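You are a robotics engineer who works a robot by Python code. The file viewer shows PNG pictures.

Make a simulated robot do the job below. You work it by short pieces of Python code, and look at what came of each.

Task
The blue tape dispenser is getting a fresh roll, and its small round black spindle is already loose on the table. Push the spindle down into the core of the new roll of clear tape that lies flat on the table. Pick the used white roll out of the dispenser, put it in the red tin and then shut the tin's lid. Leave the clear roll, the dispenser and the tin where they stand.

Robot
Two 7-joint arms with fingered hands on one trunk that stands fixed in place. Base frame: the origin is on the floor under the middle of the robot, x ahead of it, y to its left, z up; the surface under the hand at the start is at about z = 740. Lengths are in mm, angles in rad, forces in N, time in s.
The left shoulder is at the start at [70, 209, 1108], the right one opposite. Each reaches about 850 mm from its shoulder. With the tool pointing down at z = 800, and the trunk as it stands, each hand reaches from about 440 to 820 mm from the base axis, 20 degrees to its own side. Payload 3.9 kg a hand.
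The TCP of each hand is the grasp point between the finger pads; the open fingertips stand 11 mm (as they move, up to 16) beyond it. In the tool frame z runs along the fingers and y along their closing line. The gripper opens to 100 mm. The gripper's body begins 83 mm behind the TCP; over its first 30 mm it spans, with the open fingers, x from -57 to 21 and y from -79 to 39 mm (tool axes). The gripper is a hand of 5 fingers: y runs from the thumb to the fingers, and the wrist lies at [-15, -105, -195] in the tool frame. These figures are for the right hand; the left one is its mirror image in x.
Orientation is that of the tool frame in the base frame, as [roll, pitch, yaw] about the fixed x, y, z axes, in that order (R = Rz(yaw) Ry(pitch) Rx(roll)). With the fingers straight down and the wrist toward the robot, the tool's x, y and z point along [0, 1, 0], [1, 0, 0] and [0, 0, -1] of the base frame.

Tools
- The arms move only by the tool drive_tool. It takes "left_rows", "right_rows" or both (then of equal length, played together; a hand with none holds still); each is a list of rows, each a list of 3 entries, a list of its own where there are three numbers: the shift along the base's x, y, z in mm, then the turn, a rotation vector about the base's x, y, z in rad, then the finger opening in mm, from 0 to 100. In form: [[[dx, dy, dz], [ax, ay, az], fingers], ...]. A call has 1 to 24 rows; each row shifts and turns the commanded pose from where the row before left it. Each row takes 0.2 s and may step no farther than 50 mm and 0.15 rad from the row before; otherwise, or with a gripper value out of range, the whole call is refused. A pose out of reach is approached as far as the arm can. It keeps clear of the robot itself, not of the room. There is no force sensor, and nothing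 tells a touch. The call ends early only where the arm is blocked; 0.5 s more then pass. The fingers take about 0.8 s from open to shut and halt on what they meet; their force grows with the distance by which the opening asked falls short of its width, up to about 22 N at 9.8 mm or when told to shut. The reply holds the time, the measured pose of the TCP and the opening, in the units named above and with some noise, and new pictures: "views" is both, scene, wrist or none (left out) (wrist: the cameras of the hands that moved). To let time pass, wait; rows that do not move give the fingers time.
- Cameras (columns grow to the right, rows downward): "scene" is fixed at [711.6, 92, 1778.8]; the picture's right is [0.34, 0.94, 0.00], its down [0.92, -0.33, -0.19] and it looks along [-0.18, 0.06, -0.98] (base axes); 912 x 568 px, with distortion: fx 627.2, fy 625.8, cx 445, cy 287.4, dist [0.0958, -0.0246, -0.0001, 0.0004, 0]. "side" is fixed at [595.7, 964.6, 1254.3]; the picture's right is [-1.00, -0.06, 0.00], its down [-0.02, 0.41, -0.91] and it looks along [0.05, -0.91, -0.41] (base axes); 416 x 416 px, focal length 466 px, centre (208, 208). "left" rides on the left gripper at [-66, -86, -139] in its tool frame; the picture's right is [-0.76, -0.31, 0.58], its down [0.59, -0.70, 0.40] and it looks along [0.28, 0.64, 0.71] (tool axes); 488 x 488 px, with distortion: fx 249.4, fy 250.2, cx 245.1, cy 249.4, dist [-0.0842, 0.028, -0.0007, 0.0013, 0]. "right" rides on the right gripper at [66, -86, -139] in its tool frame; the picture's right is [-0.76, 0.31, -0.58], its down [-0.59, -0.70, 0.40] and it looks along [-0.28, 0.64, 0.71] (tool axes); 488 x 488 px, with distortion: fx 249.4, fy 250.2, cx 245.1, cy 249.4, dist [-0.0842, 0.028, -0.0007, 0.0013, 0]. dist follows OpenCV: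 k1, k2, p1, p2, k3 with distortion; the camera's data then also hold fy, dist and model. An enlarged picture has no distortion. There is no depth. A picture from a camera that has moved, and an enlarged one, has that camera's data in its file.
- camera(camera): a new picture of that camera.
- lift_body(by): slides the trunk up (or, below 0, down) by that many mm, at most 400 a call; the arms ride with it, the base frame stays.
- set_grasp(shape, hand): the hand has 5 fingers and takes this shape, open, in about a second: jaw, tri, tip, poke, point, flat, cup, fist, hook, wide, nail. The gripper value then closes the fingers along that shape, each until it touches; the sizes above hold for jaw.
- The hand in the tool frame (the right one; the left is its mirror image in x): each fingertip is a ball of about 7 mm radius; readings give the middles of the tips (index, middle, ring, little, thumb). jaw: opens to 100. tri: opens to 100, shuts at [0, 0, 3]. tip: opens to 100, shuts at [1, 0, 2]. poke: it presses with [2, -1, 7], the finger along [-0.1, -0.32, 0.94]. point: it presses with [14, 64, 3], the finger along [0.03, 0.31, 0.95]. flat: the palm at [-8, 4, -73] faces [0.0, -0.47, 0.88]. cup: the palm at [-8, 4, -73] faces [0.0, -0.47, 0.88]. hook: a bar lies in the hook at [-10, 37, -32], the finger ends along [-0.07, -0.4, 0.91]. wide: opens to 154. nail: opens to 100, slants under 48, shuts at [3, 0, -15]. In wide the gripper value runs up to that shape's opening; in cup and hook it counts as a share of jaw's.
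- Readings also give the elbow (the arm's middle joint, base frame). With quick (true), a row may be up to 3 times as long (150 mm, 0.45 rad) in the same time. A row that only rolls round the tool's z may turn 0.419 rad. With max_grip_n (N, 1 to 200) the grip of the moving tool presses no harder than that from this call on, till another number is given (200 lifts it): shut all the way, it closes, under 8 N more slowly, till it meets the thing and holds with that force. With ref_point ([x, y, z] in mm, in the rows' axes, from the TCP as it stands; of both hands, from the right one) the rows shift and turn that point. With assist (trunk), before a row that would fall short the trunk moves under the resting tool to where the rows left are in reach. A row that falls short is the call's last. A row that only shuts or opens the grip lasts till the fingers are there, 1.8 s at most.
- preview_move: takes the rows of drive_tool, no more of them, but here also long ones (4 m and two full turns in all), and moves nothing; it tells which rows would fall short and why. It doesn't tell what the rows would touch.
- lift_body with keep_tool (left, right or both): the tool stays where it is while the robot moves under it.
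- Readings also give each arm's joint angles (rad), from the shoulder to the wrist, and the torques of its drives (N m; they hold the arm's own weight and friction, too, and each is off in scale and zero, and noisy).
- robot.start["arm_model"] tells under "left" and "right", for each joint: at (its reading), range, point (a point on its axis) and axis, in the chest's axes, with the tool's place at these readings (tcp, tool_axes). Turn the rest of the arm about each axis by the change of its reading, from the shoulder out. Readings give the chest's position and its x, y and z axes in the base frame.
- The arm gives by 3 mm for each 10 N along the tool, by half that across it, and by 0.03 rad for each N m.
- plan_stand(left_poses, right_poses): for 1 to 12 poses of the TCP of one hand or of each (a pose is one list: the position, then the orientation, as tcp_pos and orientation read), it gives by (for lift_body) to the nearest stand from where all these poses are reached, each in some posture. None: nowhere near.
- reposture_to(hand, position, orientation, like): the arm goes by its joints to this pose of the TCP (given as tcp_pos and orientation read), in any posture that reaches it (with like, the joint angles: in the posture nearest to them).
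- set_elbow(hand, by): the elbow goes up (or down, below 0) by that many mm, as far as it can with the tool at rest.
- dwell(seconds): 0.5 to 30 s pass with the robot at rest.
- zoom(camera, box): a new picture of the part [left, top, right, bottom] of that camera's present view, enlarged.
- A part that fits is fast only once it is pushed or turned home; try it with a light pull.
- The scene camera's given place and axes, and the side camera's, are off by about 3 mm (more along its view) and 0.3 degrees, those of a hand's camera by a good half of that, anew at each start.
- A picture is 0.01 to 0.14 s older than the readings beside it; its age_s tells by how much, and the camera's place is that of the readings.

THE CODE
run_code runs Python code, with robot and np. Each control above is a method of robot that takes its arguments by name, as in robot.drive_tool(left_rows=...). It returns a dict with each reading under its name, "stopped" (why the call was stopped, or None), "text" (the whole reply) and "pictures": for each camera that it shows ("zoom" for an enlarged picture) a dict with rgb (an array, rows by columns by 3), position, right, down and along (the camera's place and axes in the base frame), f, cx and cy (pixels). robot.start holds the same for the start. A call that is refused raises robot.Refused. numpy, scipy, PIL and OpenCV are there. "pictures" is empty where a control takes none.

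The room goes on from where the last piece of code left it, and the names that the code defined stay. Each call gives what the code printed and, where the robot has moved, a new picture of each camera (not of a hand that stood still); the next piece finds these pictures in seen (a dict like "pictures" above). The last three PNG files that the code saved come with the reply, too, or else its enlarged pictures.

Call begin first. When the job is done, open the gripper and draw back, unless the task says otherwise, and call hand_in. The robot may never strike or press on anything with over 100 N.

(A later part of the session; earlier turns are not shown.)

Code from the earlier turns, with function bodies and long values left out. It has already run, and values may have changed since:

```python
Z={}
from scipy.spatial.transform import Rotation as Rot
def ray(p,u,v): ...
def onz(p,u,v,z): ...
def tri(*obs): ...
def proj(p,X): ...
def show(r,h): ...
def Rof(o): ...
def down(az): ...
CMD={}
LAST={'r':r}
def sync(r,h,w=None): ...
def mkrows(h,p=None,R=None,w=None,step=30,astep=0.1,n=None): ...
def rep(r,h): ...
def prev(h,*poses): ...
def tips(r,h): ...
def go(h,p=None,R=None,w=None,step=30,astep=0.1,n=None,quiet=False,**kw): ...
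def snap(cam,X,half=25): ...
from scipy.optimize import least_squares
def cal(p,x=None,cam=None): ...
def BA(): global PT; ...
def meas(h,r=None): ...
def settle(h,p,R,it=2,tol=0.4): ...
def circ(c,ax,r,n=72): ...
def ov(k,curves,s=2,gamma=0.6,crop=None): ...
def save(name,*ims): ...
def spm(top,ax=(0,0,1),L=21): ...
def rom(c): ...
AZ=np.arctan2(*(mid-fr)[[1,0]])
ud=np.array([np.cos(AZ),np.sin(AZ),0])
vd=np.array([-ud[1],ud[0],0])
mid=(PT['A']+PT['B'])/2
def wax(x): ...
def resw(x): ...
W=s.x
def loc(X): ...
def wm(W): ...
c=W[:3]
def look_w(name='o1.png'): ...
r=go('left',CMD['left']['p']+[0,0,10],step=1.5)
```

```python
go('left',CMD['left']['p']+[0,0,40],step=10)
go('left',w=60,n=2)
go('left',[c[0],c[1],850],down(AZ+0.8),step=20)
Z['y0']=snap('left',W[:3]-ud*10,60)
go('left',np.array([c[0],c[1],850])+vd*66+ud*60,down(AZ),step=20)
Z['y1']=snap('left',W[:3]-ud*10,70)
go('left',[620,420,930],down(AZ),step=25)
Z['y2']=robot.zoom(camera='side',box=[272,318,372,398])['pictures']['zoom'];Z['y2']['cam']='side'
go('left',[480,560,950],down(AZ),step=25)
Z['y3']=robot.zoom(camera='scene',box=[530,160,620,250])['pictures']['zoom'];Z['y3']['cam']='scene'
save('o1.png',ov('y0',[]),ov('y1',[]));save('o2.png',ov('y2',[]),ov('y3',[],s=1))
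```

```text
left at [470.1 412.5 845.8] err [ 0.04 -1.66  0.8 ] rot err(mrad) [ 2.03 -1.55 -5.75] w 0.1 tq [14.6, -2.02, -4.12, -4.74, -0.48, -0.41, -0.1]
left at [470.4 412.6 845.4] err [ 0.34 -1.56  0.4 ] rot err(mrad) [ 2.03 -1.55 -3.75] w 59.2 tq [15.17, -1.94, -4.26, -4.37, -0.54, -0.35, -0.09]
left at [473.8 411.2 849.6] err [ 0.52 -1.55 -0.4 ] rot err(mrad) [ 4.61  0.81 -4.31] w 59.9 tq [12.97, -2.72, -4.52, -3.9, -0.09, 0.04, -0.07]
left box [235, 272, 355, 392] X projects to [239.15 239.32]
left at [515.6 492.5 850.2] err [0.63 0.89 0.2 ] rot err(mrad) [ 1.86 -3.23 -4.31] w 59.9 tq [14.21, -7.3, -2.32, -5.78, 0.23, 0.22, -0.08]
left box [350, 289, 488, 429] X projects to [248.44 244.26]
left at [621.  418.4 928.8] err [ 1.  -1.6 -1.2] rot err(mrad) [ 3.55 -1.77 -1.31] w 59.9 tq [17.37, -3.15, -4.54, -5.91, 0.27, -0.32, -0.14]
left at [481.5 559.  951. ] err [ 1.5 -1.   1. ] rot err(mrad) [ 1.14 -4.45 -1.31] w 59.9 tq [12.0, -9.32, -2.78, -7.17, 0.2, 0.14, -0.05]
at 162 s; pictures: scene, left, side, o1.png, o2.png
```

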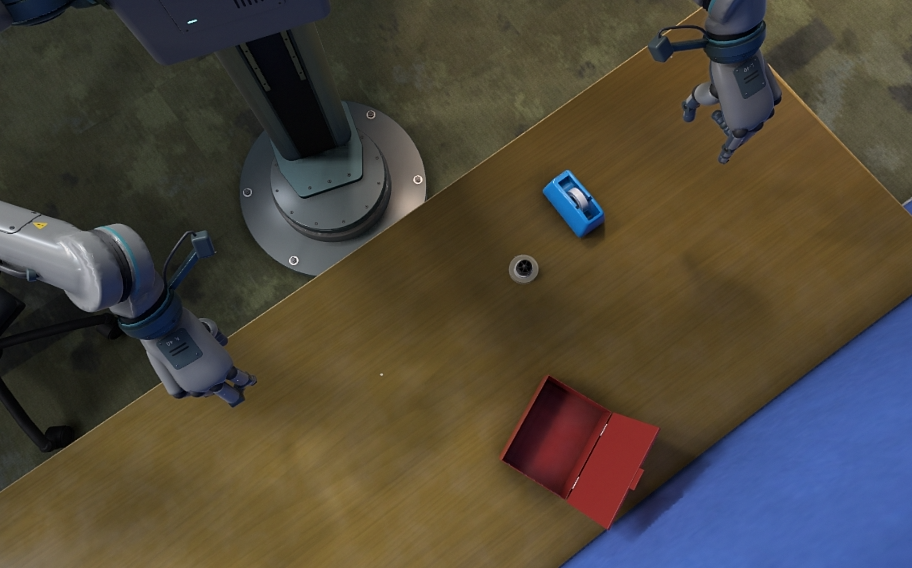

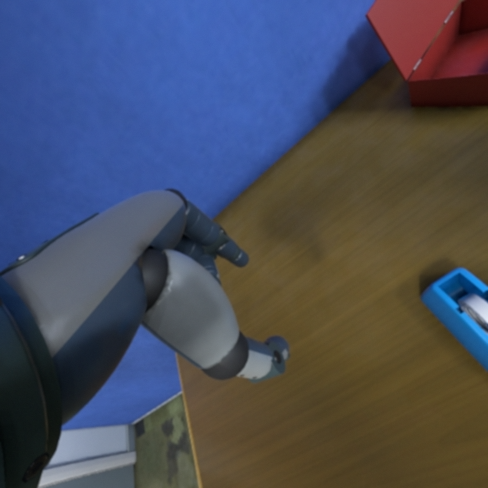

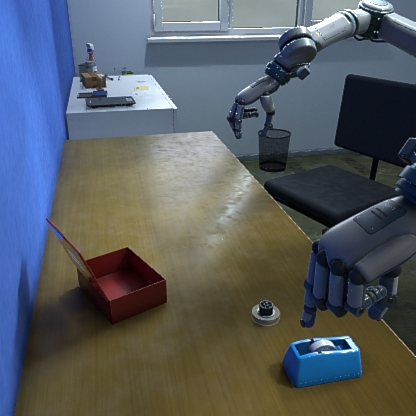

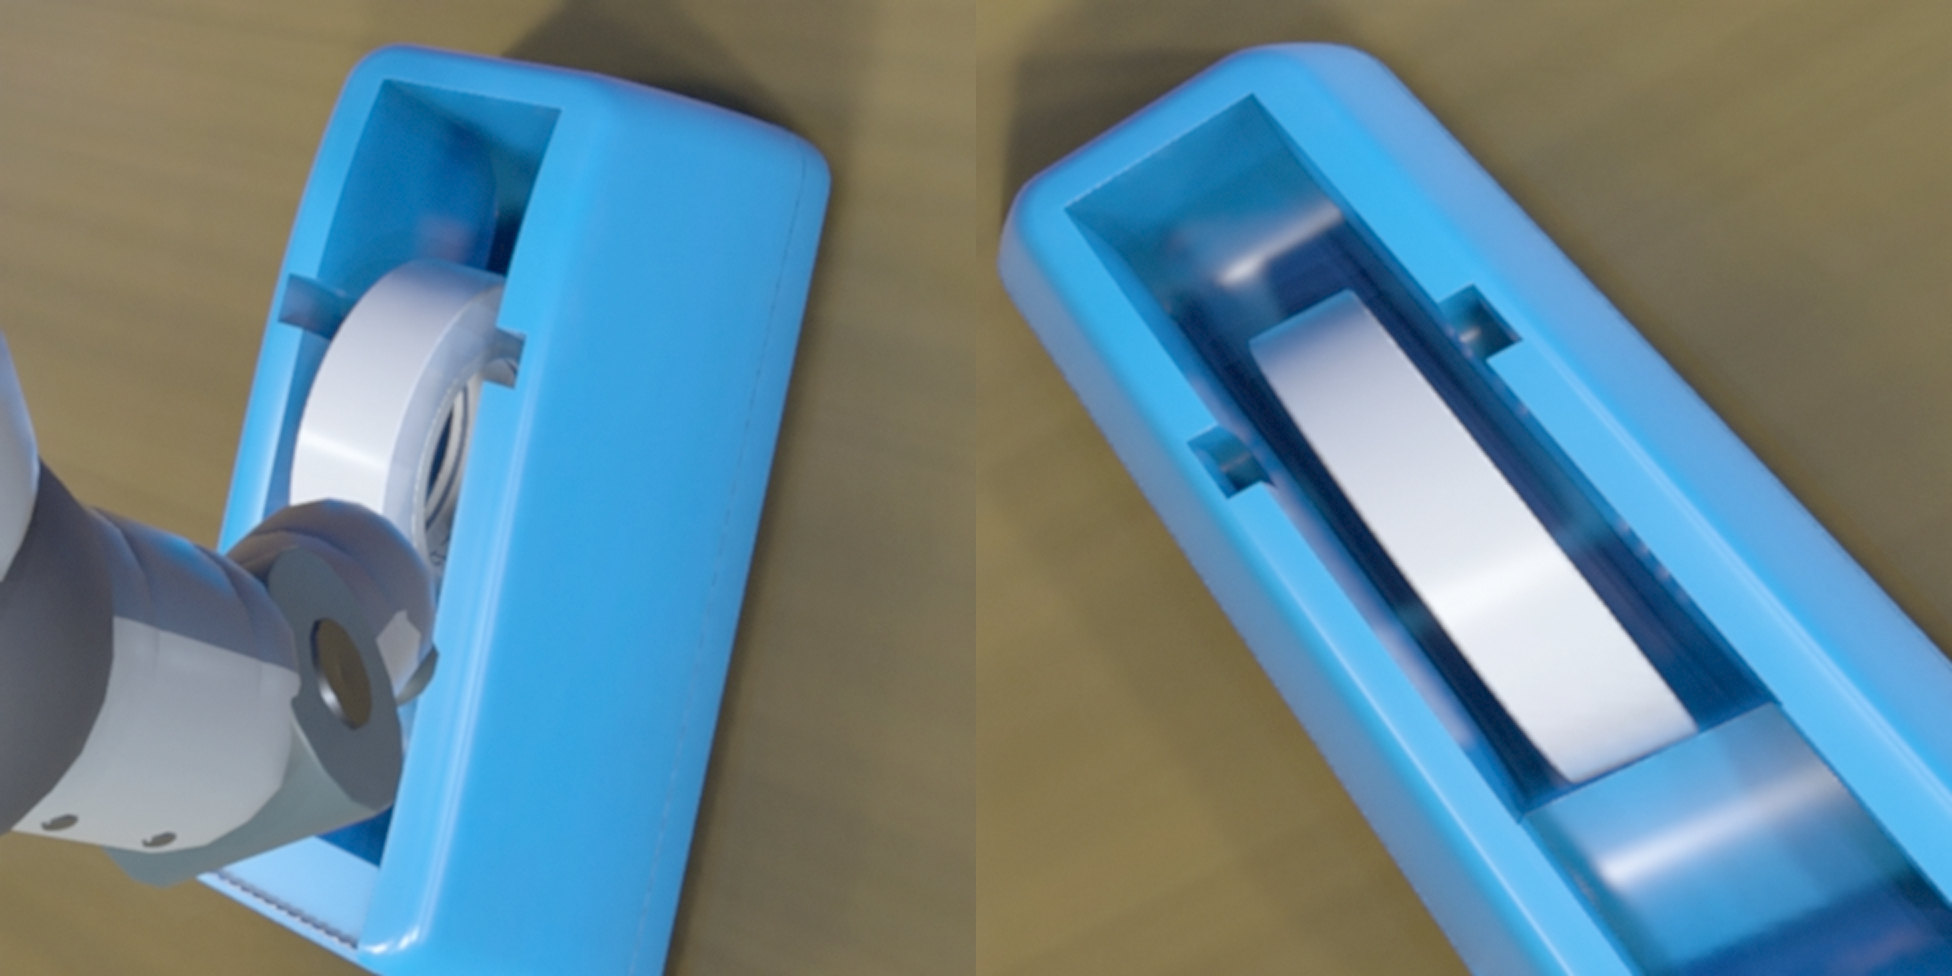

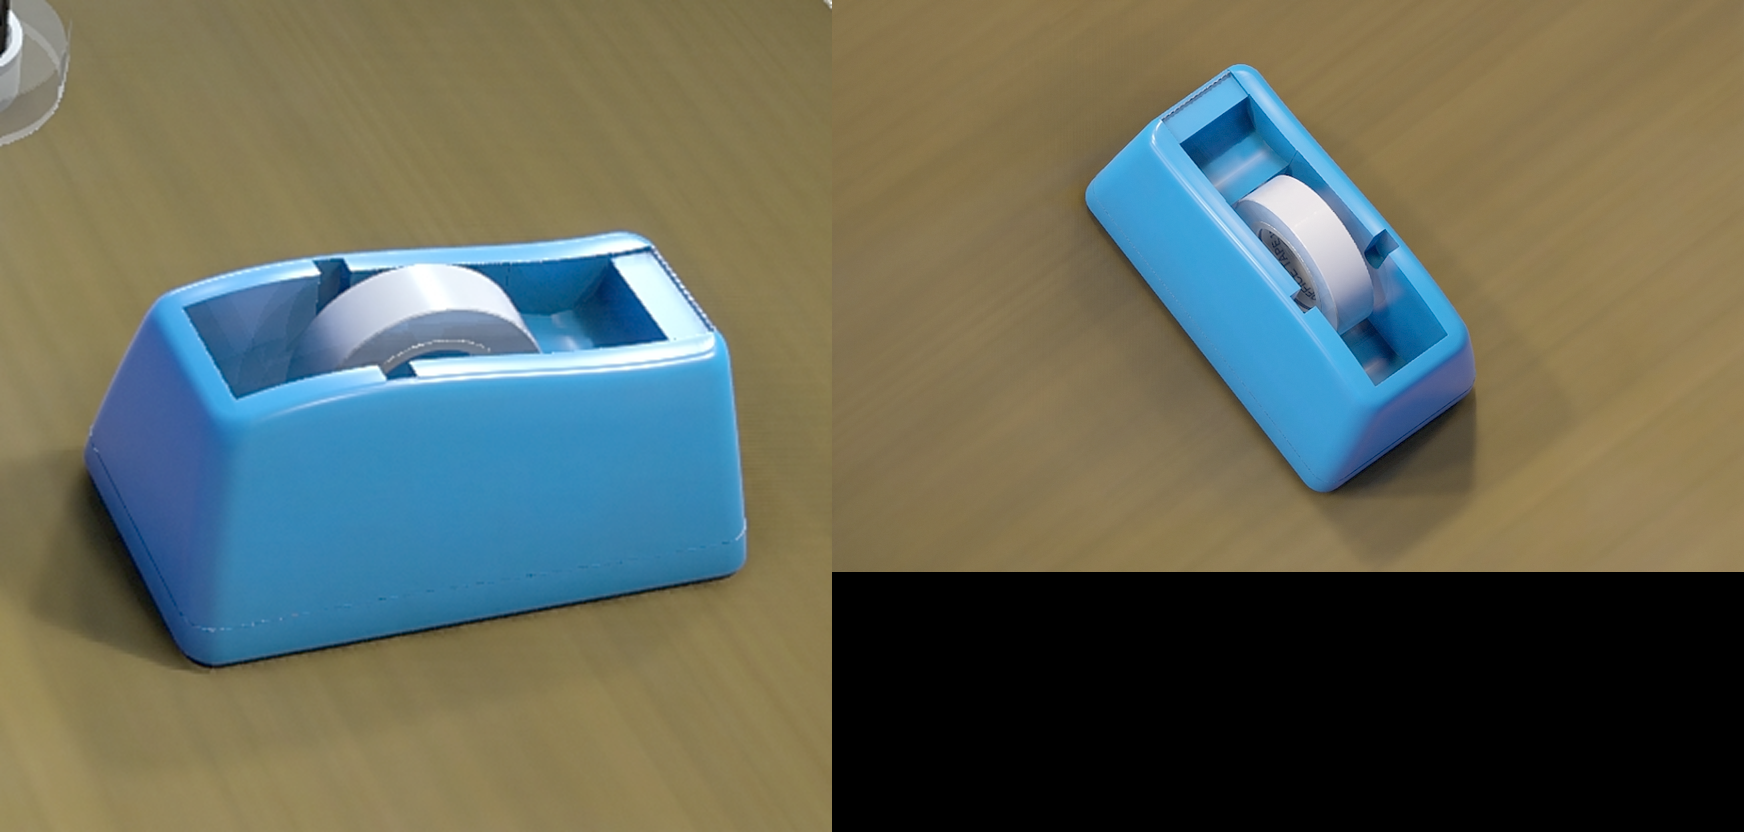

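```python
def T_(*o): return tri(*[(cal(Z[k]),u,v) for k,u,v in o])
A2=T_(('y0',280,54),('y1',138.5,47),('y2',91.5,152.5),('y3',543,385));B2=T_(('y0',192,40),('y1',44.5,104),('y2',117.5,200),('y3',617,334))
C2=T_(('y0',190.5,433.5),('y2',305.5,127.5),('y3',348,146));D2=T_(('y2',334,170),('y3',416,96))
print(A2,B2,C2,D2,sep='\n')
mid0,AZ0=mid.copy(),AZ
mid=(A2[0]+B2[0])/2;fr=(C2[0]+D2[0])/2
AZ=np.arctan2(*(mid-fr)[[1,0]]);ud=np.array([np.cos(AZ),np.sin(AZ),0]);vd=np.array([-ud[1],ud[0],0]);print(AZ,mid,'moved',mid-mid0,AZ-AZ0)
def onv(k,u,v,vv):
    o,d=ray(cal(Z[k]),u,v);t=(vv-(o-mid)@vd)/(d@vd);return loc(o+t*d)
print('shelf edge',loc(T_(('y1',273,410),('y3',456,165))[0]),onv('y3',456,165,11.6))
print('shelf front',onv('y3',422,130,11.5),onv('y2',297,146.5,-11.5))
print('wall top -v',[onv('y2',u/2,v/2,-11.7) for u,v in [(250,276),(315,262),(350,270),(480,266),(510,264),(560,260),(608,255)]])
print('wall top +v',[onv('y2',u/2,v/2,11.7) for u,v in [(300,378),(378,366),(412,363),(460,359),(510,355),(560,351),(620,346)]])
E={('y0',1):[(148,220),(165,175),(190,140)],('y0',-1):[(193,235),(205,195),(228,160)],
('y1',1):[(137,172),(185,243),(230,303),(275,363)],('y1',-1):[(189,146),(240,212),(300,285),(350,350)],
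('y2',-1):[(157,158),(180,140),(205,132)],('y2',1):[(175,178),(200,160),(225,154),(250,159)],
('y3',-1):[(430,210),(462,232),(490,268),(504,310)],('y3',1):[(458,176),(495,205),(525,250),(540,300)]}
s=least_squares(resw,[461,414,769,22,AZ,0.001,12],diff_step=1e-4,x_scale=[1,1,1,1,.05,.05,1],loss='soft_l1',f_scale=0.4);W=s.x;print(W,np.round(W[4:6],3),resw(W),loc(W[:3]))
save('o1.png',ov('y0',wm(W)),ov('y1',wm(W)));save('o2.png',ov('y2',wm(W)),ov('y3',wm(W),s=1))
```

```text
(array([503.25, 415.01, 785.43]), array([1.06, 0.66, 0.48, 0.66]))
(array([496.64, 438.11, 784.93]), array([0.99, 0.72, 0.63, 0.41]))
(array([423.85, 392.37, 781.54]), array([0.59, 0.2 , 0.77]))
(array([417.84, 414.07, 781.18]), array([0.25, 0.25]))
0.2869381399507252 [499.94 426.56 785.18] moved [-1.22  5.34  0.37] 0.03542559839025394
shelf edge [-63.73  12.5  769.23] [-62.82  11.6  771.97]
shelf front [-76.36  11.5  769.09] [-80.77 -11.5  772.92]
wall top -v [array([-11.82, -11.7 , 789.83]), array([-24.17, -11.7 , 790.62]), array([-31.21, -11.7 , 787.48]), array([-56.95, -11.7 , 783.51]), array([-62.93, -11.7 , 782.83]), array([-72.94, -11.7 , 781.85]), array([-82.58, -11.7 , 781.18])]
wall top +v [array([-11.19,  11.7 , 787.13]), array([-25.75,  11.7 , 786.88]), array([-32.2 ,  11.7 , 786.27]), array([-41.35,  11.7 , 785.34]), array([-50.96,  11.7 , 784.33]), array([-60.64,  11.7 , 783.31]), array([-72.33,  11.7 , 782.12])]
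[461.66 415.44 771.35  20.9    0.26   0.    12.52] [0.26 0.  ] [ 0.66  0.11  0.19  1.3   1.29  0.69  0.77 -0.92 -0.69  0.08 -0.32  0.27 -0.24 -0.44 -0.17  0.14  0.38  0.01 -0.14  0.06  0.49 -1.32 -0.22  0.33 -0.41  0.06
 -1.19 -1.62 -1.18] [-39.86   0.16 771.35]
at 162 s; pictures: o1.png, o2.png
```

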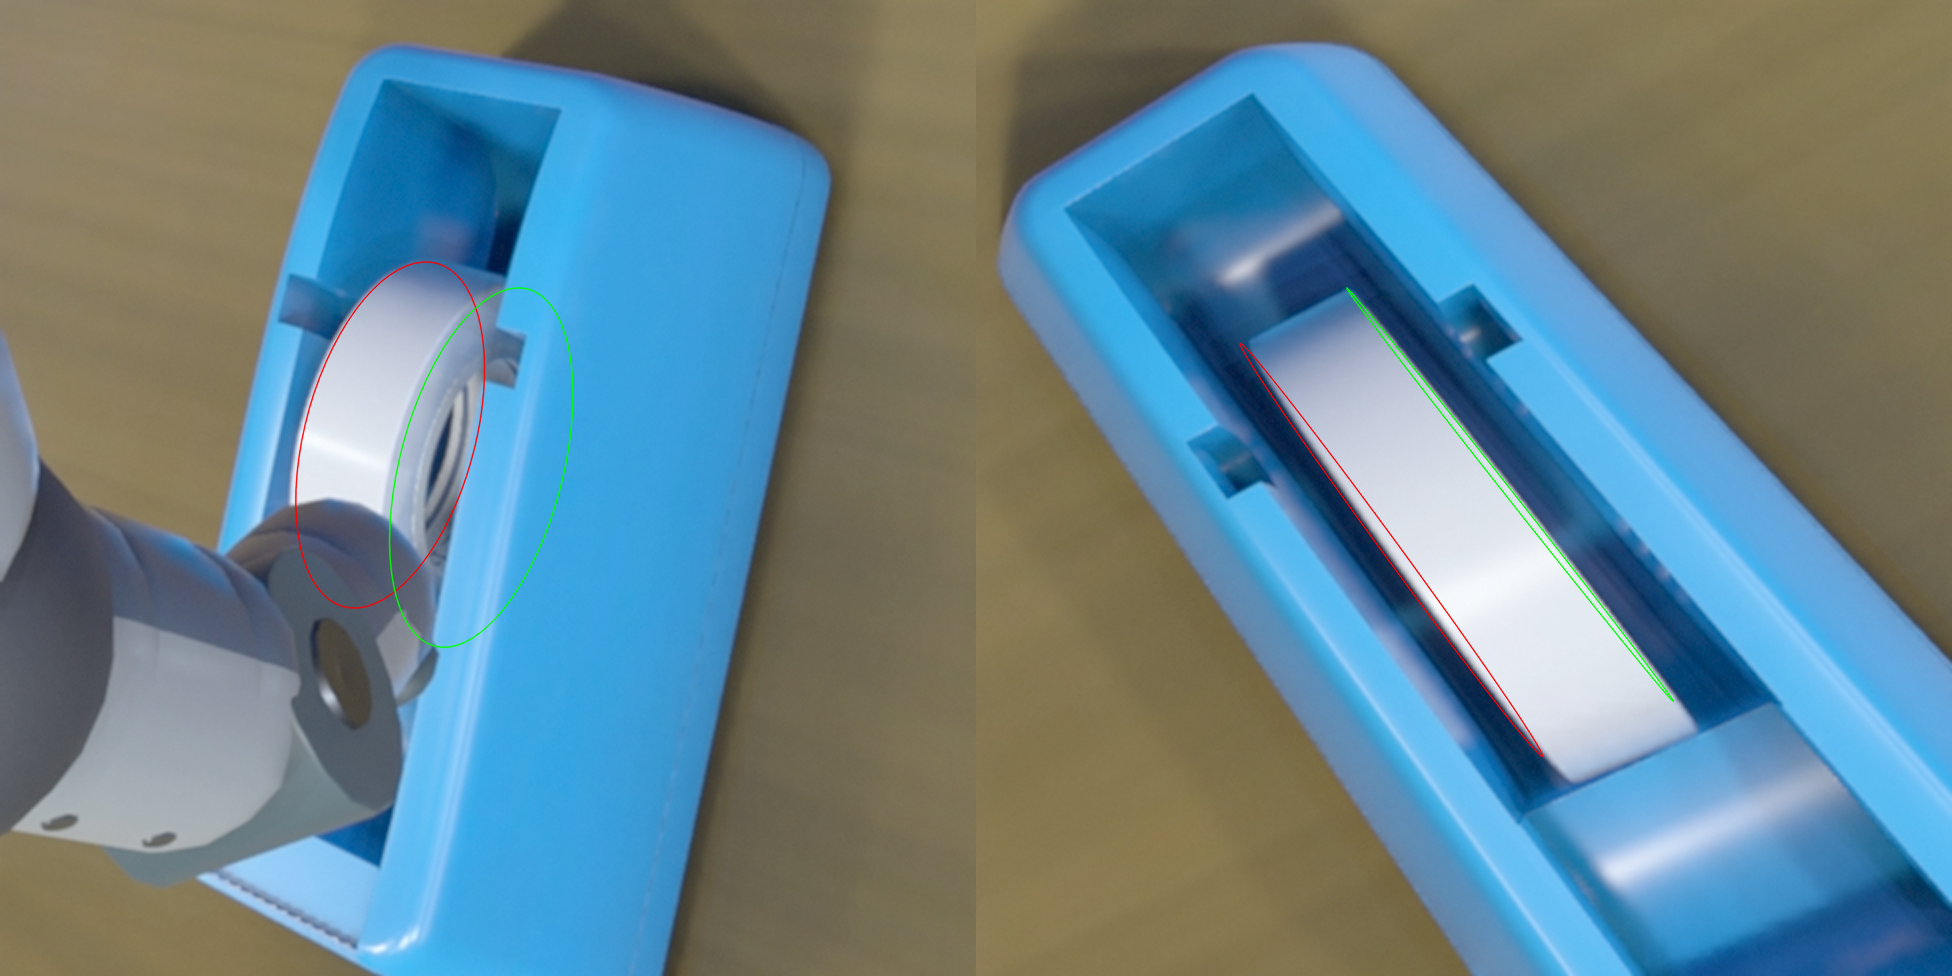

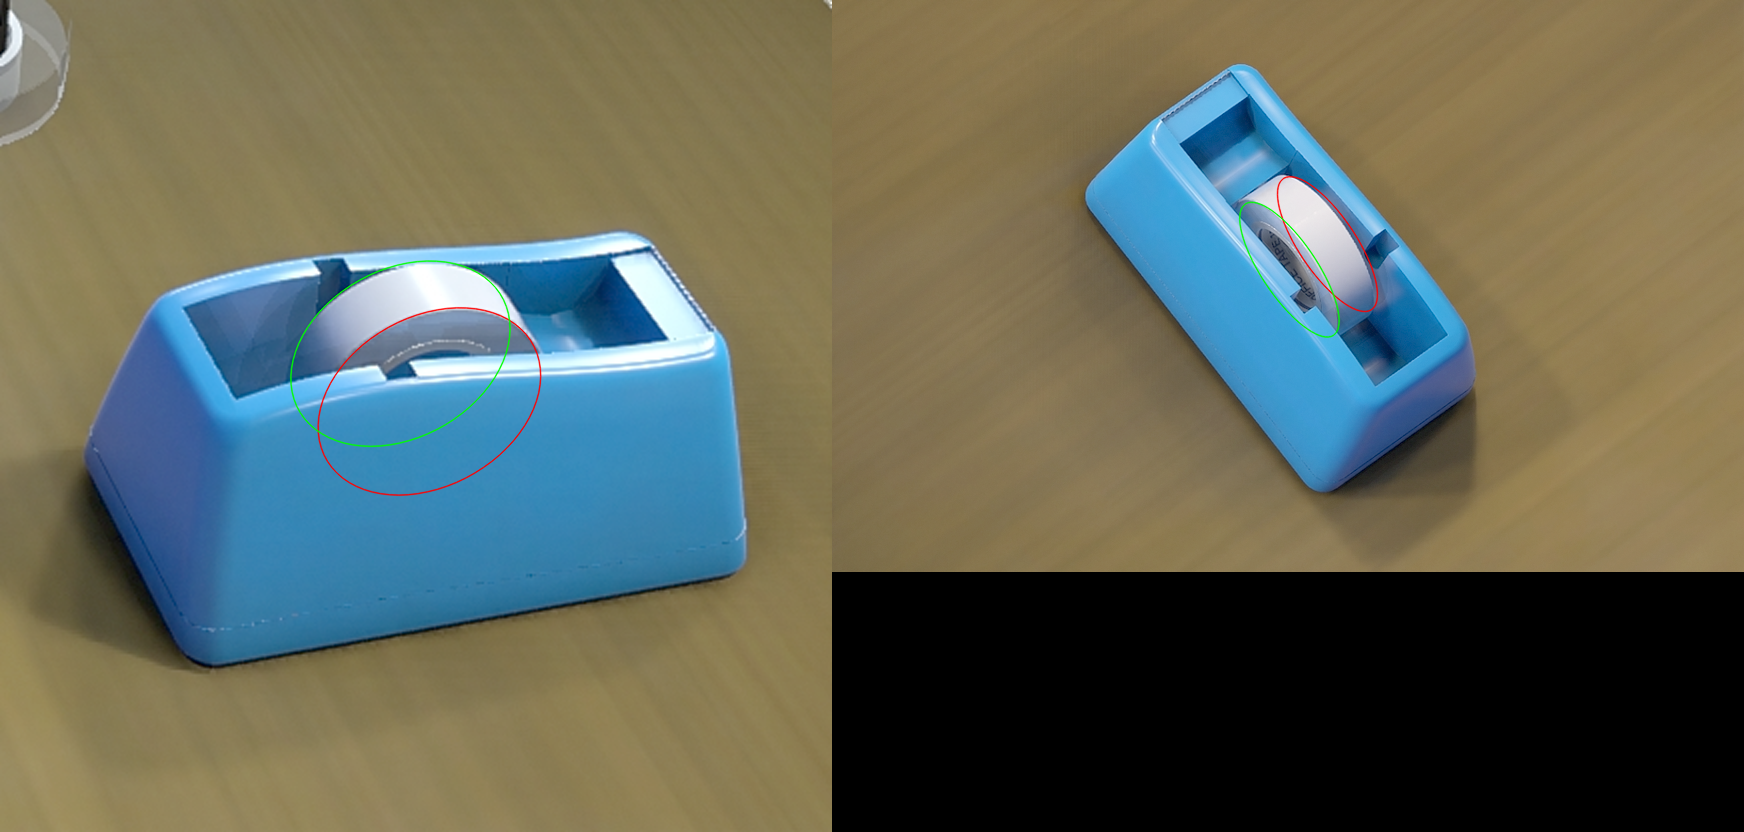

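```python
def glob(u,v,z): X=mid+u*ud+v*vd;X[2]=z;return X
W=np.r_[glob(-41,-0.2,769.7),22.2,0.27,0,12.3]
tilt=np.radians(5)
Rb=Rot.from_rotvec(vd*tilt)*down(AZ)
print('y axis',Rb.apply([0,1,0]))
GB=glob(-40.6,-0.2,777.3)-Rb.apply([0,0,3.2])
go('left',GB+[0,0,110],Rb,w=47,step=25)
go('left',GB+[0,0,28],Rb,step=15)
settle('left',GB+[0,0,28],Rb)
pocket=np.array([A2[0],B2[0],D2[0],C2[0],A2[0]])
def look_w(name='o1.png'):
    r=LAST['r'];T=tips(r,'left');print('tips local',loc(T[0]),loc(T[4]),'w',r['left_width'])
    Z['x1']=snap('left',W[:3]+[0,0,18],65);Z['x2']=snap('side',W[:3]+[0,0,18],36)
    cv=[(T[[i]],(255,255,0)) for i in (0,4)]+wm(W)+[(pocket,(255,0,255))]
    for k in ('x1','x2'):
        q=cal(Z[k]);cv_=cv+[(circ(T[i],T[i]-q['position'],7),(255,255,0)) for i in (0,4)]
        Z[k]['ov']=ov(k,cv_)
    save(name,Z['x1']['ov'],Z['x2']['ov'])
look_w()
```

```text
y axis [ 0.96  0.28 -0.09]
left at [462.9 414.8 891.5] err [ 1.57 -0.16  1.01] rot err(mrad) [ 3.35 -0.76  0.26] w 48.9 tq [11.46, -4.66, -2.52, -5.78, 0.02, 0.12, -0.06]
left at [462.6 414.9 807. ] err [ 1.27 -0.06 -1.49] rot err(mrad) [ 1.83  0.88 -0.73] w 48.9 tq [13.41, -5.07, -3.07, -3.95, 0.16, 0.37, -0.14]
left settled [462.2 414.5 810.4] off [ 0.87 -0.46  1.91] rot [ 2.68 -2.    1.26] cmd [461.48 415.58 810.56]
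tips local [ -9.49  -1.24 803.43] [-70.78  -0.53 810.94] w 48.9
left box [202, 241, 332, 371] X projects to [242.86 239.21]
side box [285, 308, 357, 380] X projects to [209.77 211.96]
at 166 s; pictures: scene, left, side, o1.png
```

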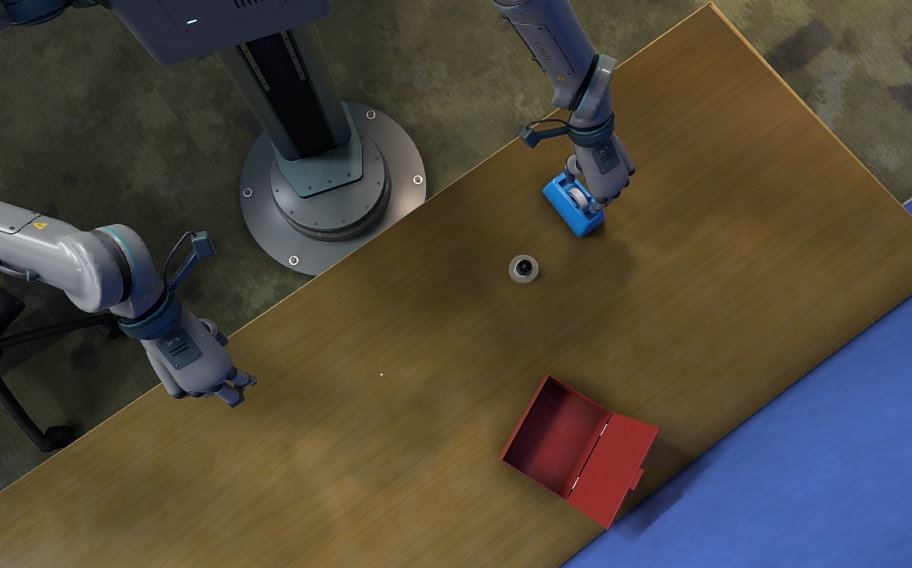

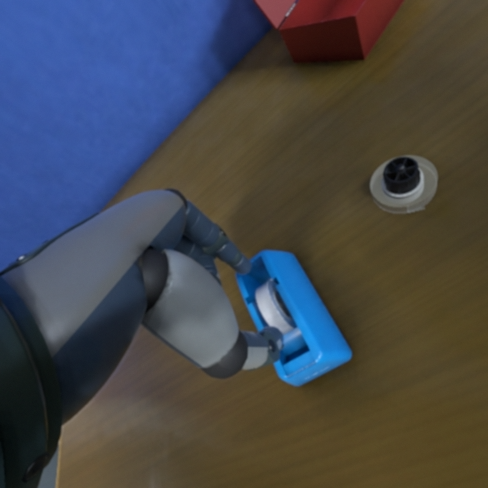

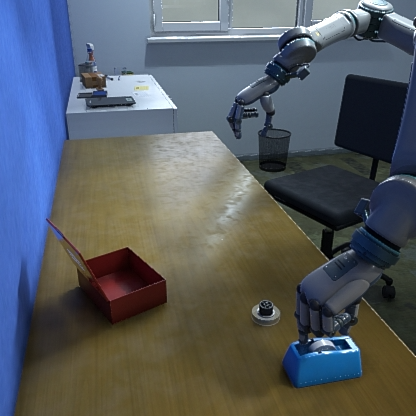

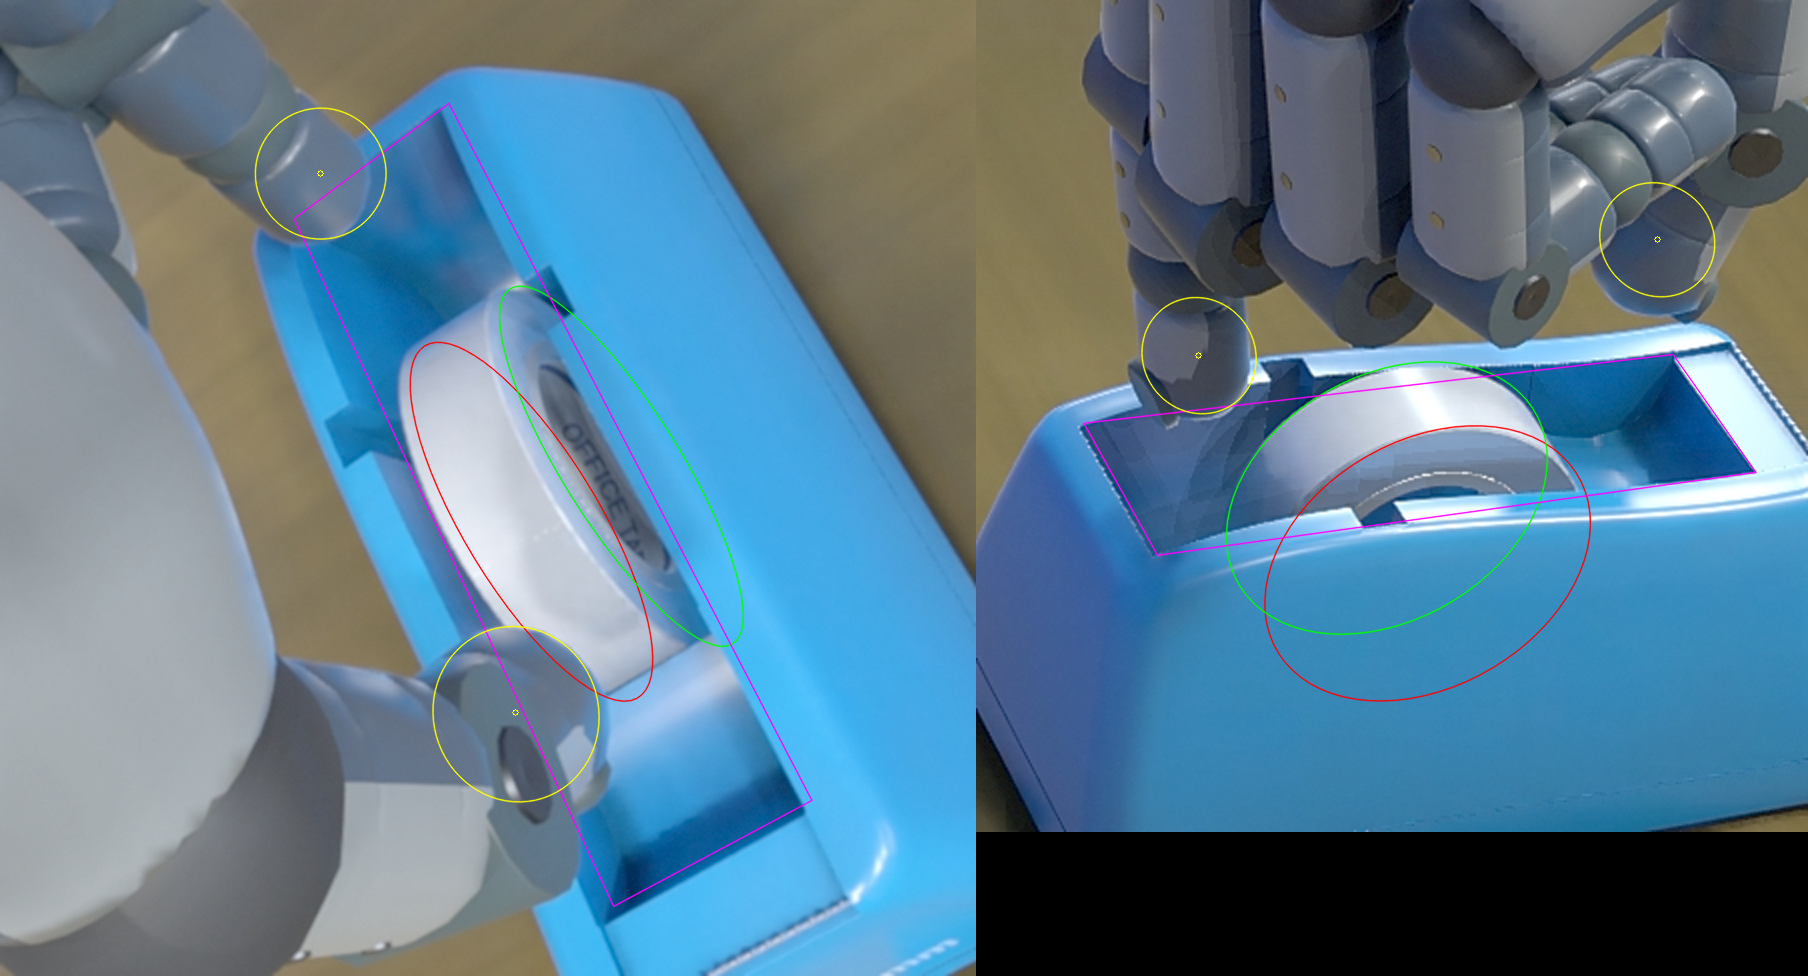

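```python
go('left',CMD['left']['p']-1.4*ud+0.5*vd,w=44,n=3,max_grip_n=6)
go('left',CMD['left']['p']+[0,0,-14],step=3)
go('left',CMD['left']['p']+[0,0,-4],step=2)
look_w()
```

```text
left at [462.5 414.9 809.5] err [ 2.5  -0.76 -1.06] rot err(mrad) [ 6.33 -0.24 -1.2 ] w 39.4 tq [13.2, -4.42, -2.84, -4.15, 0.07, 0.27, -0.1]
left at [460.  413.8 796.9] err [ 0.   -1.86  0.34] rot err(mrad) [ 6.33 -0.24 -1.2 ] w 39.5 tq [13.12, -4.9, -3.08, -4.04, 0.15, 0.39, -0.14]
left at [460.8 416.9 793.1] err [0.8  1.24 0.54] rot err(mrad) [ 6.04  0.72 -1.2 ] w 39.5 tq [13.01, -4.04, -2.98, -3.99, 0.12, 0.26, -0.12]
tips local [-10.9    2.03 786.94] [-70.     1.7  792.97] w 39.5
left box [190, 235, 320, 365] X projects to [246.18 242.29]
side box [285, 308, 357, 380] X projects to [209.77 211.96]
at 169 s; pictures: scene, left, side, o1.png
```

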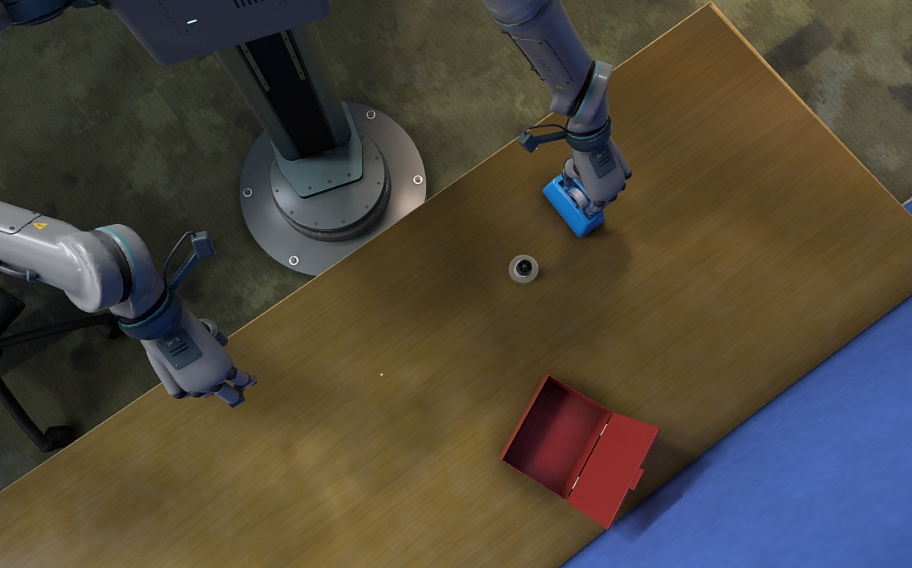

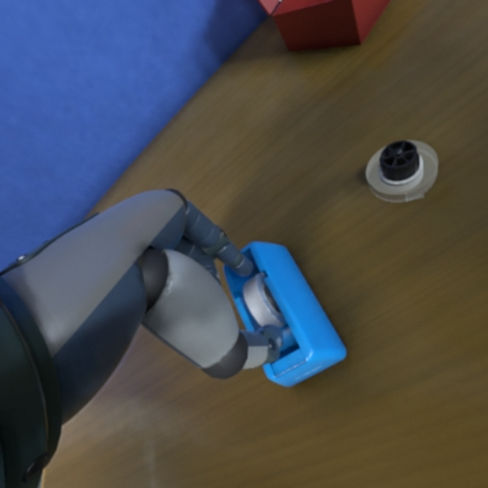

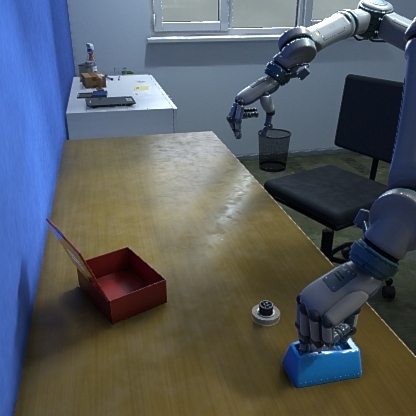

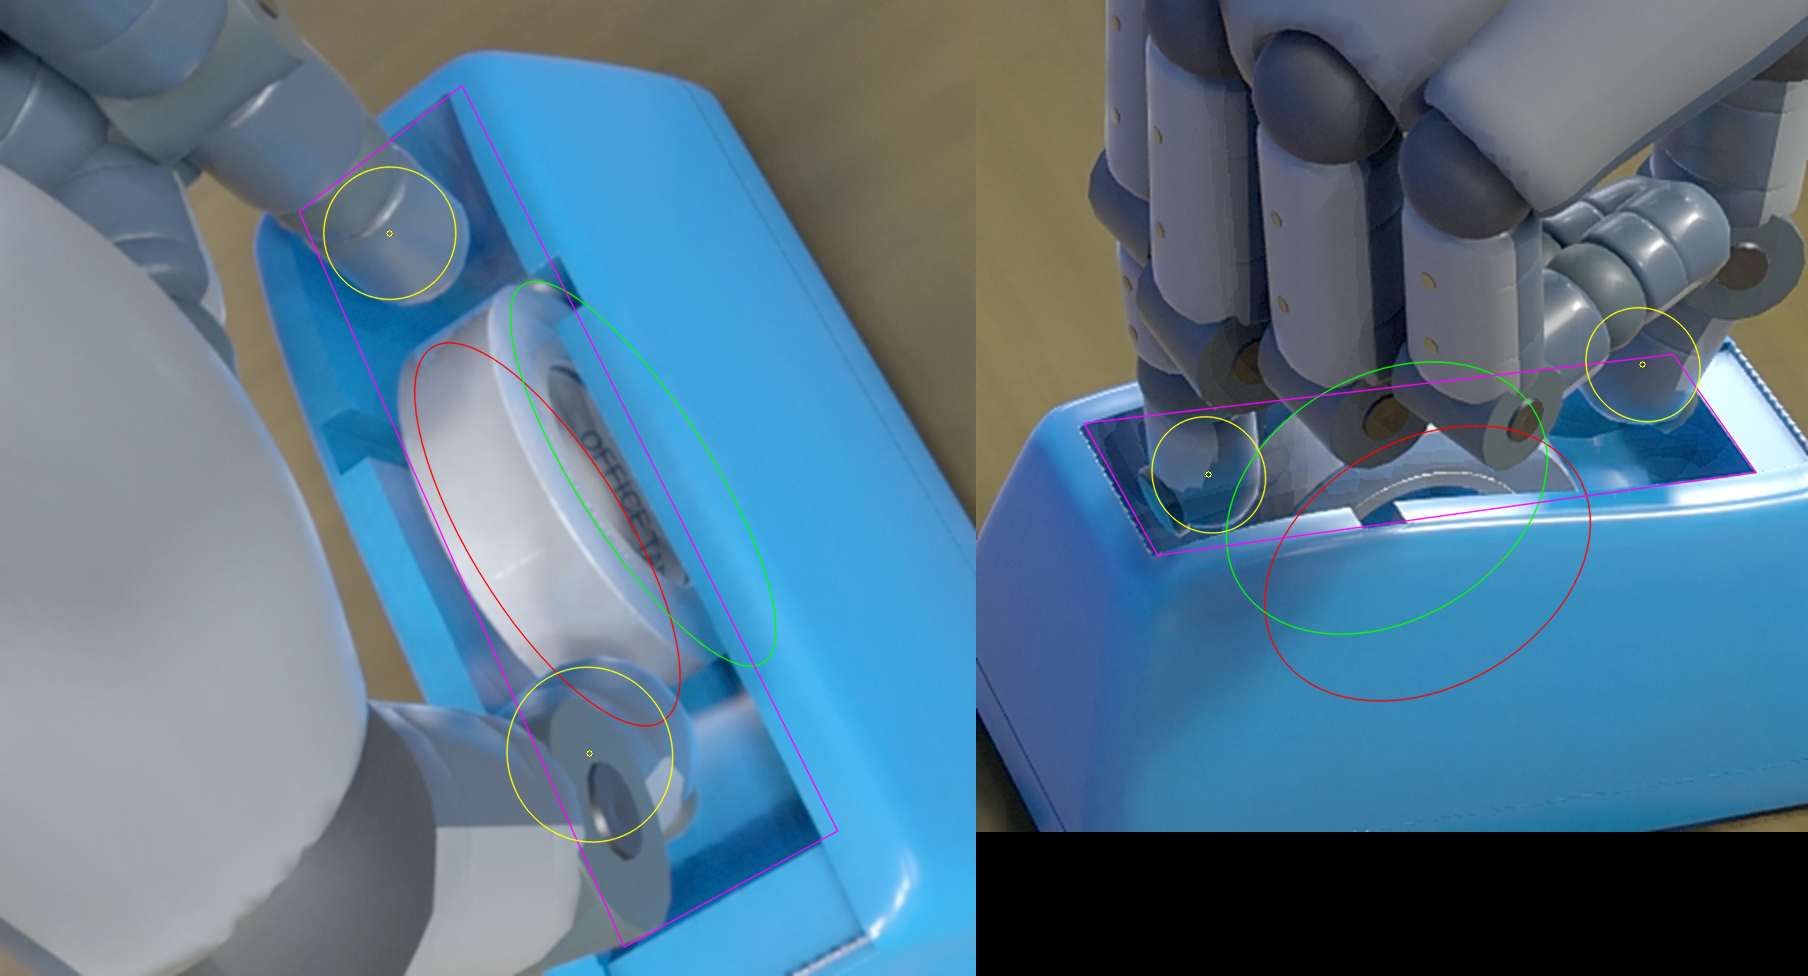

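```python
for i in range(6):
    r=go('left',CMD['left']['p']+[0,0,-2.1],n=2);T=tips(r,'left');print(loc(T[0]),loc(T[4]))
    if meas('left')[0][2]-CMD['left']['p'][2]>2.2: break
look_w()
```

```text
left at [461.3 415.  790.4] err [ 1.3  -0.66 -0.06] rot err(mrad) [ 6.33 -0.24 -1.2 ] w 39.5 tq [13.08, -4.86, -3.06, -3.93, 0.18, 0.4, -0.14]
[-10.95   0.07 784.27] [-70.06  -0.26 790.24]
left at [461.6 414.6 788.5] err [ 1.6  -1.06  0.14] rot err(mrad) [ 6.33 -0.24 -1.2 ] w 39.5 tq [13.11, -4.54, -3.04, -3.94, 0.17, 0.38, -0.15]
[-10.78  -0.4  782.37] [-69.88  -0.73 788.34]
left at [460.6 415.3 785.4] err [ 0.6  -0.36 -0.86] rot err(mrad) [ 6.04  0.72 -1.2 ] w 39.5 tq [13.11, -4.84, -3.09, -3.33, 0.18, 0.39, -0.13]
[-11.55   0.55 779.24] [-70.64   0.22 785.27]
left at [461.4 415.4 783.7] err [ 1.4  -0.26 -0.46] rot err(mrad) [ 6.33 -0.24 -1.2 ] w 39.5 tq [12.98, -4.75, -3.28, -3.48, 0.17, 0.39, -0.14]
[-10.74   0.42 777.57] [-69.85   0.09 783.54]
left at [460.1 414.4 780. ] err [ 0.1  -1.26 -2.06] rot err(mrad) [ 6.33 -0.24 -1.2 ] w 39.5 tq [13.11, -4.71, -3.02, -3.74, 0.17, 0.4, -0.15]
[-12.27  -0.17 773.87] [-71.38  -0.5  779.84]
left at [460.1 416.3 781.7] err [0.1  0.64 1.74] rot err(mrad) [ 6.04  0.72 -1.2 ] w 39.7 tq [12.3, -3.54, -2.71, -3.34, -0.03, 0.13, -0.08]
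[-11.74   1.65 775.54] [-71.29   1.22 782.21]
tips local [-11.74   1.65 775.54] [-71.29   1.22 782.21] w 39.7
left box [181, 232, 311, 362] X projects to [245.53 241.01]
side box [285, 308, 357, 380] X projects to [209.77 211.96]
at 173 s; pictures: scene, left, side, o1.png
```

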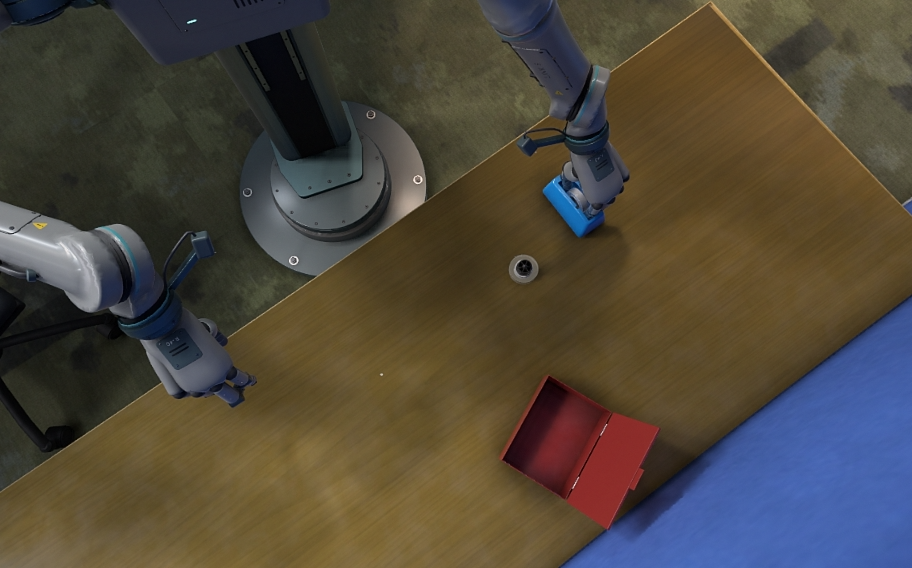

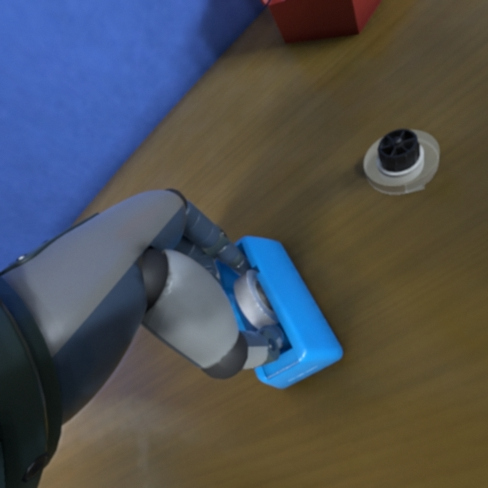

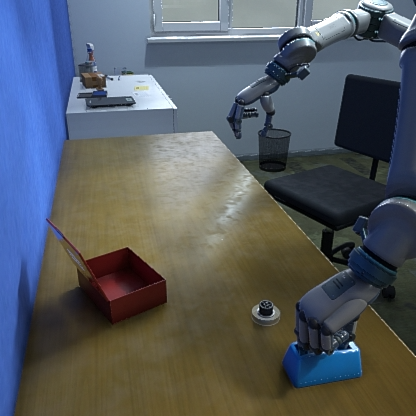

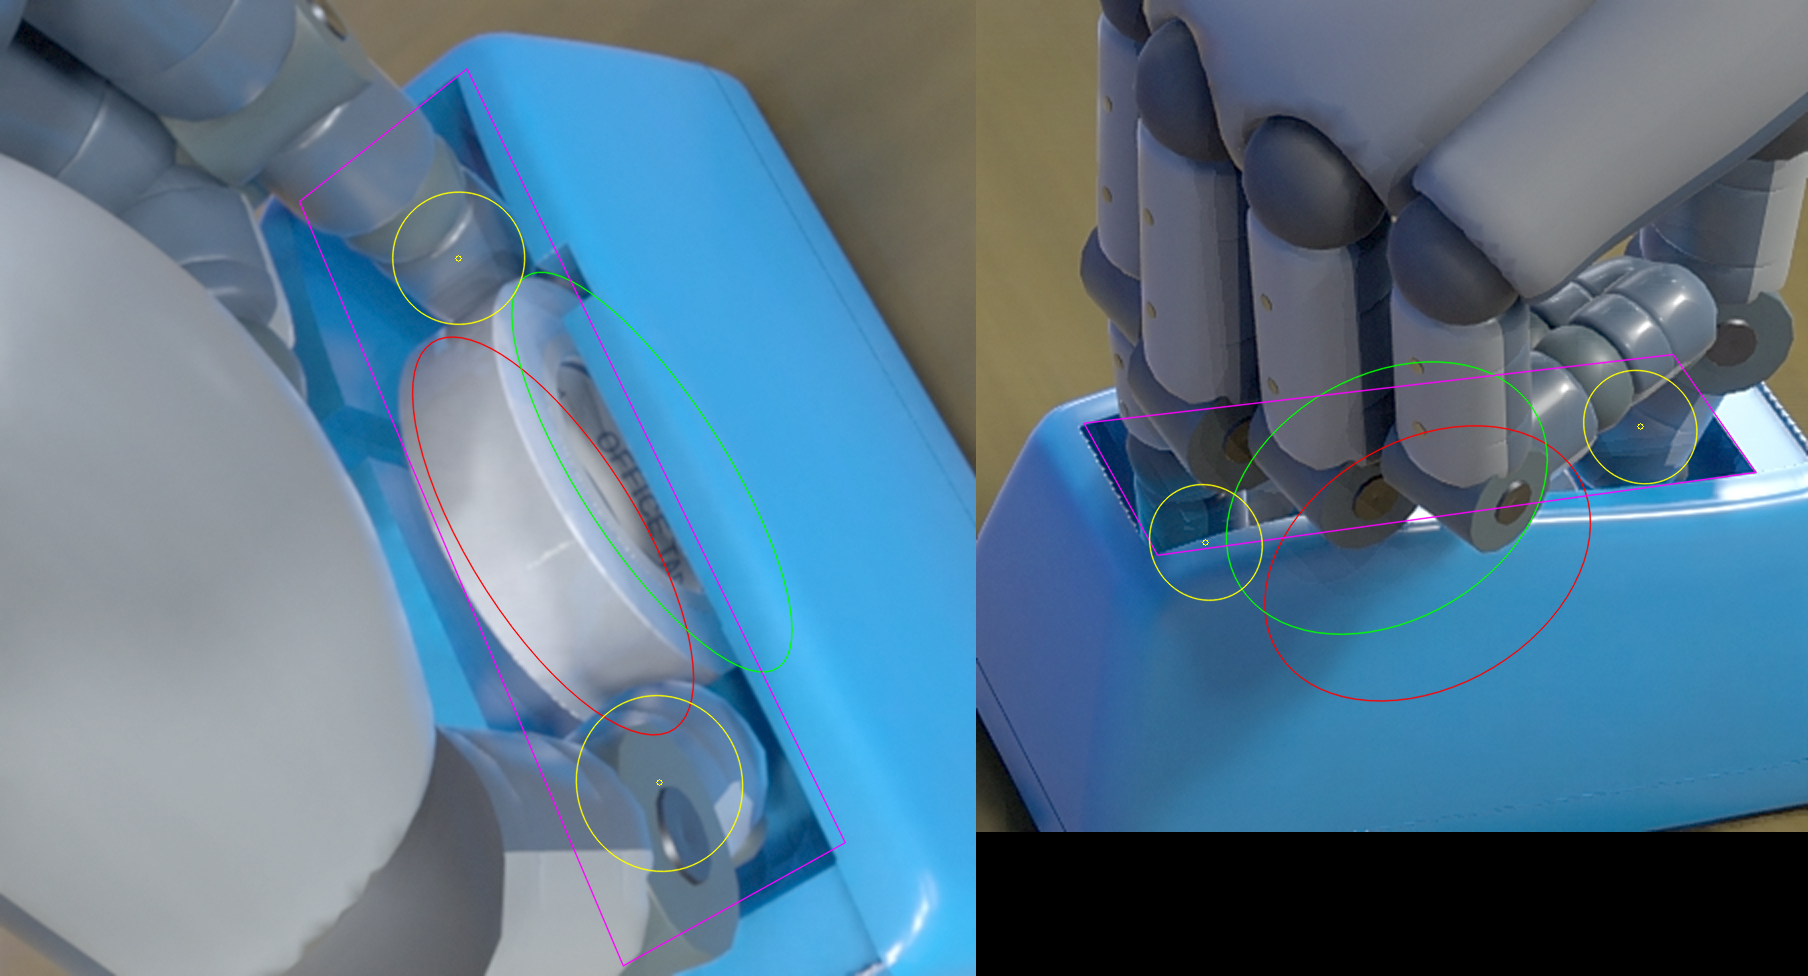

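```python
r=go('left',CMD['left']['p']+[0,0,0.5]+0.5*vd,n=1)
r=go('left',w=0,max_grip_n=5);print(r['left_fingertips'])
r=go('left',w=0,n=4);print(r['left_fingertips'])
look_w('o1.png')
r=go('left',CMD['left']['p']+[0,0,10],step=2);print(r['left_fingertips'])
look_w('o2.png')
```

```text
left at [460.1 416.2 781.8] err [0.24 0.06 1.34] rot err(mrad) [ 6.04  0.72 -1.2 ] w 39.7 tq [12.74, -3.35, -2.75, -2.93, -0.09, 0.08, -0.09]
left at [463.1 416.8 781.4] err [3.24 0.66 0.94] rot err(mrad) [ 6.04  0.72 -1.2 ] w 33.6 tq [11.71, -3.91, -2.81, -1.69, -0.23, -0.22, -0.17]
[[1.0, 24.1, 4.1], [9.3, -12.8, -34.1], [22.7, -17.5, -42.1], [32.9, -16.0, -50.5], [-0.2, -29.2, 3.7]]
left at [463.2 416.8 781.6] err [3.34 0.66 1.14] rot err(mrad) [ 6.33 -0.24 -1.2 ] w 36.6 tq [11.42, -3.6, -2.87, -1.45, -0.26, -0.2, -0.18]
[[0.3, 23.3, 4.8], [7.5, -16.0, -45.9], [23.1, -18.9, -51.5], [31.9, -17.2, -59.9], [-0.2, -29.2, 3.7]]
tips local [-15.2    1.35 774.83] [-67.41   0.83 780.41] w 36.6
left box [185, 234, 315, 364] X projects to [244.75 243.29]
side box [285, 308, 357, 380] X projects to [209.77 211.96]
left at [460.6 415.9 789.8] err [ 0.74 -0.24 -0.66] rot err(mrad) [ 6.33 -0.24 -1.2 ] w 36.1 tq [13.68, -3.9, -3.15, -3.58, 0.0, 0.2, -0.07]
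[[0.6, 23.2, 4.1], [7.5, -16.0, -45.9], [22.3, -18.1, -53.5], [31.9, -17.2, -59.9], [-0.2, -29.2, 3.7]]
tips local [-17.99   1.53 783.73] [-70.16   0.7  788.61] w 36.1
left box [189, 234, 319, 364] X projects to [245.86 241.89]
side box [285, 308, 357, 380] X projects to [209.77 211.96]
at 177 s; pictures: scene, left, side, o1.png, o2.png
```

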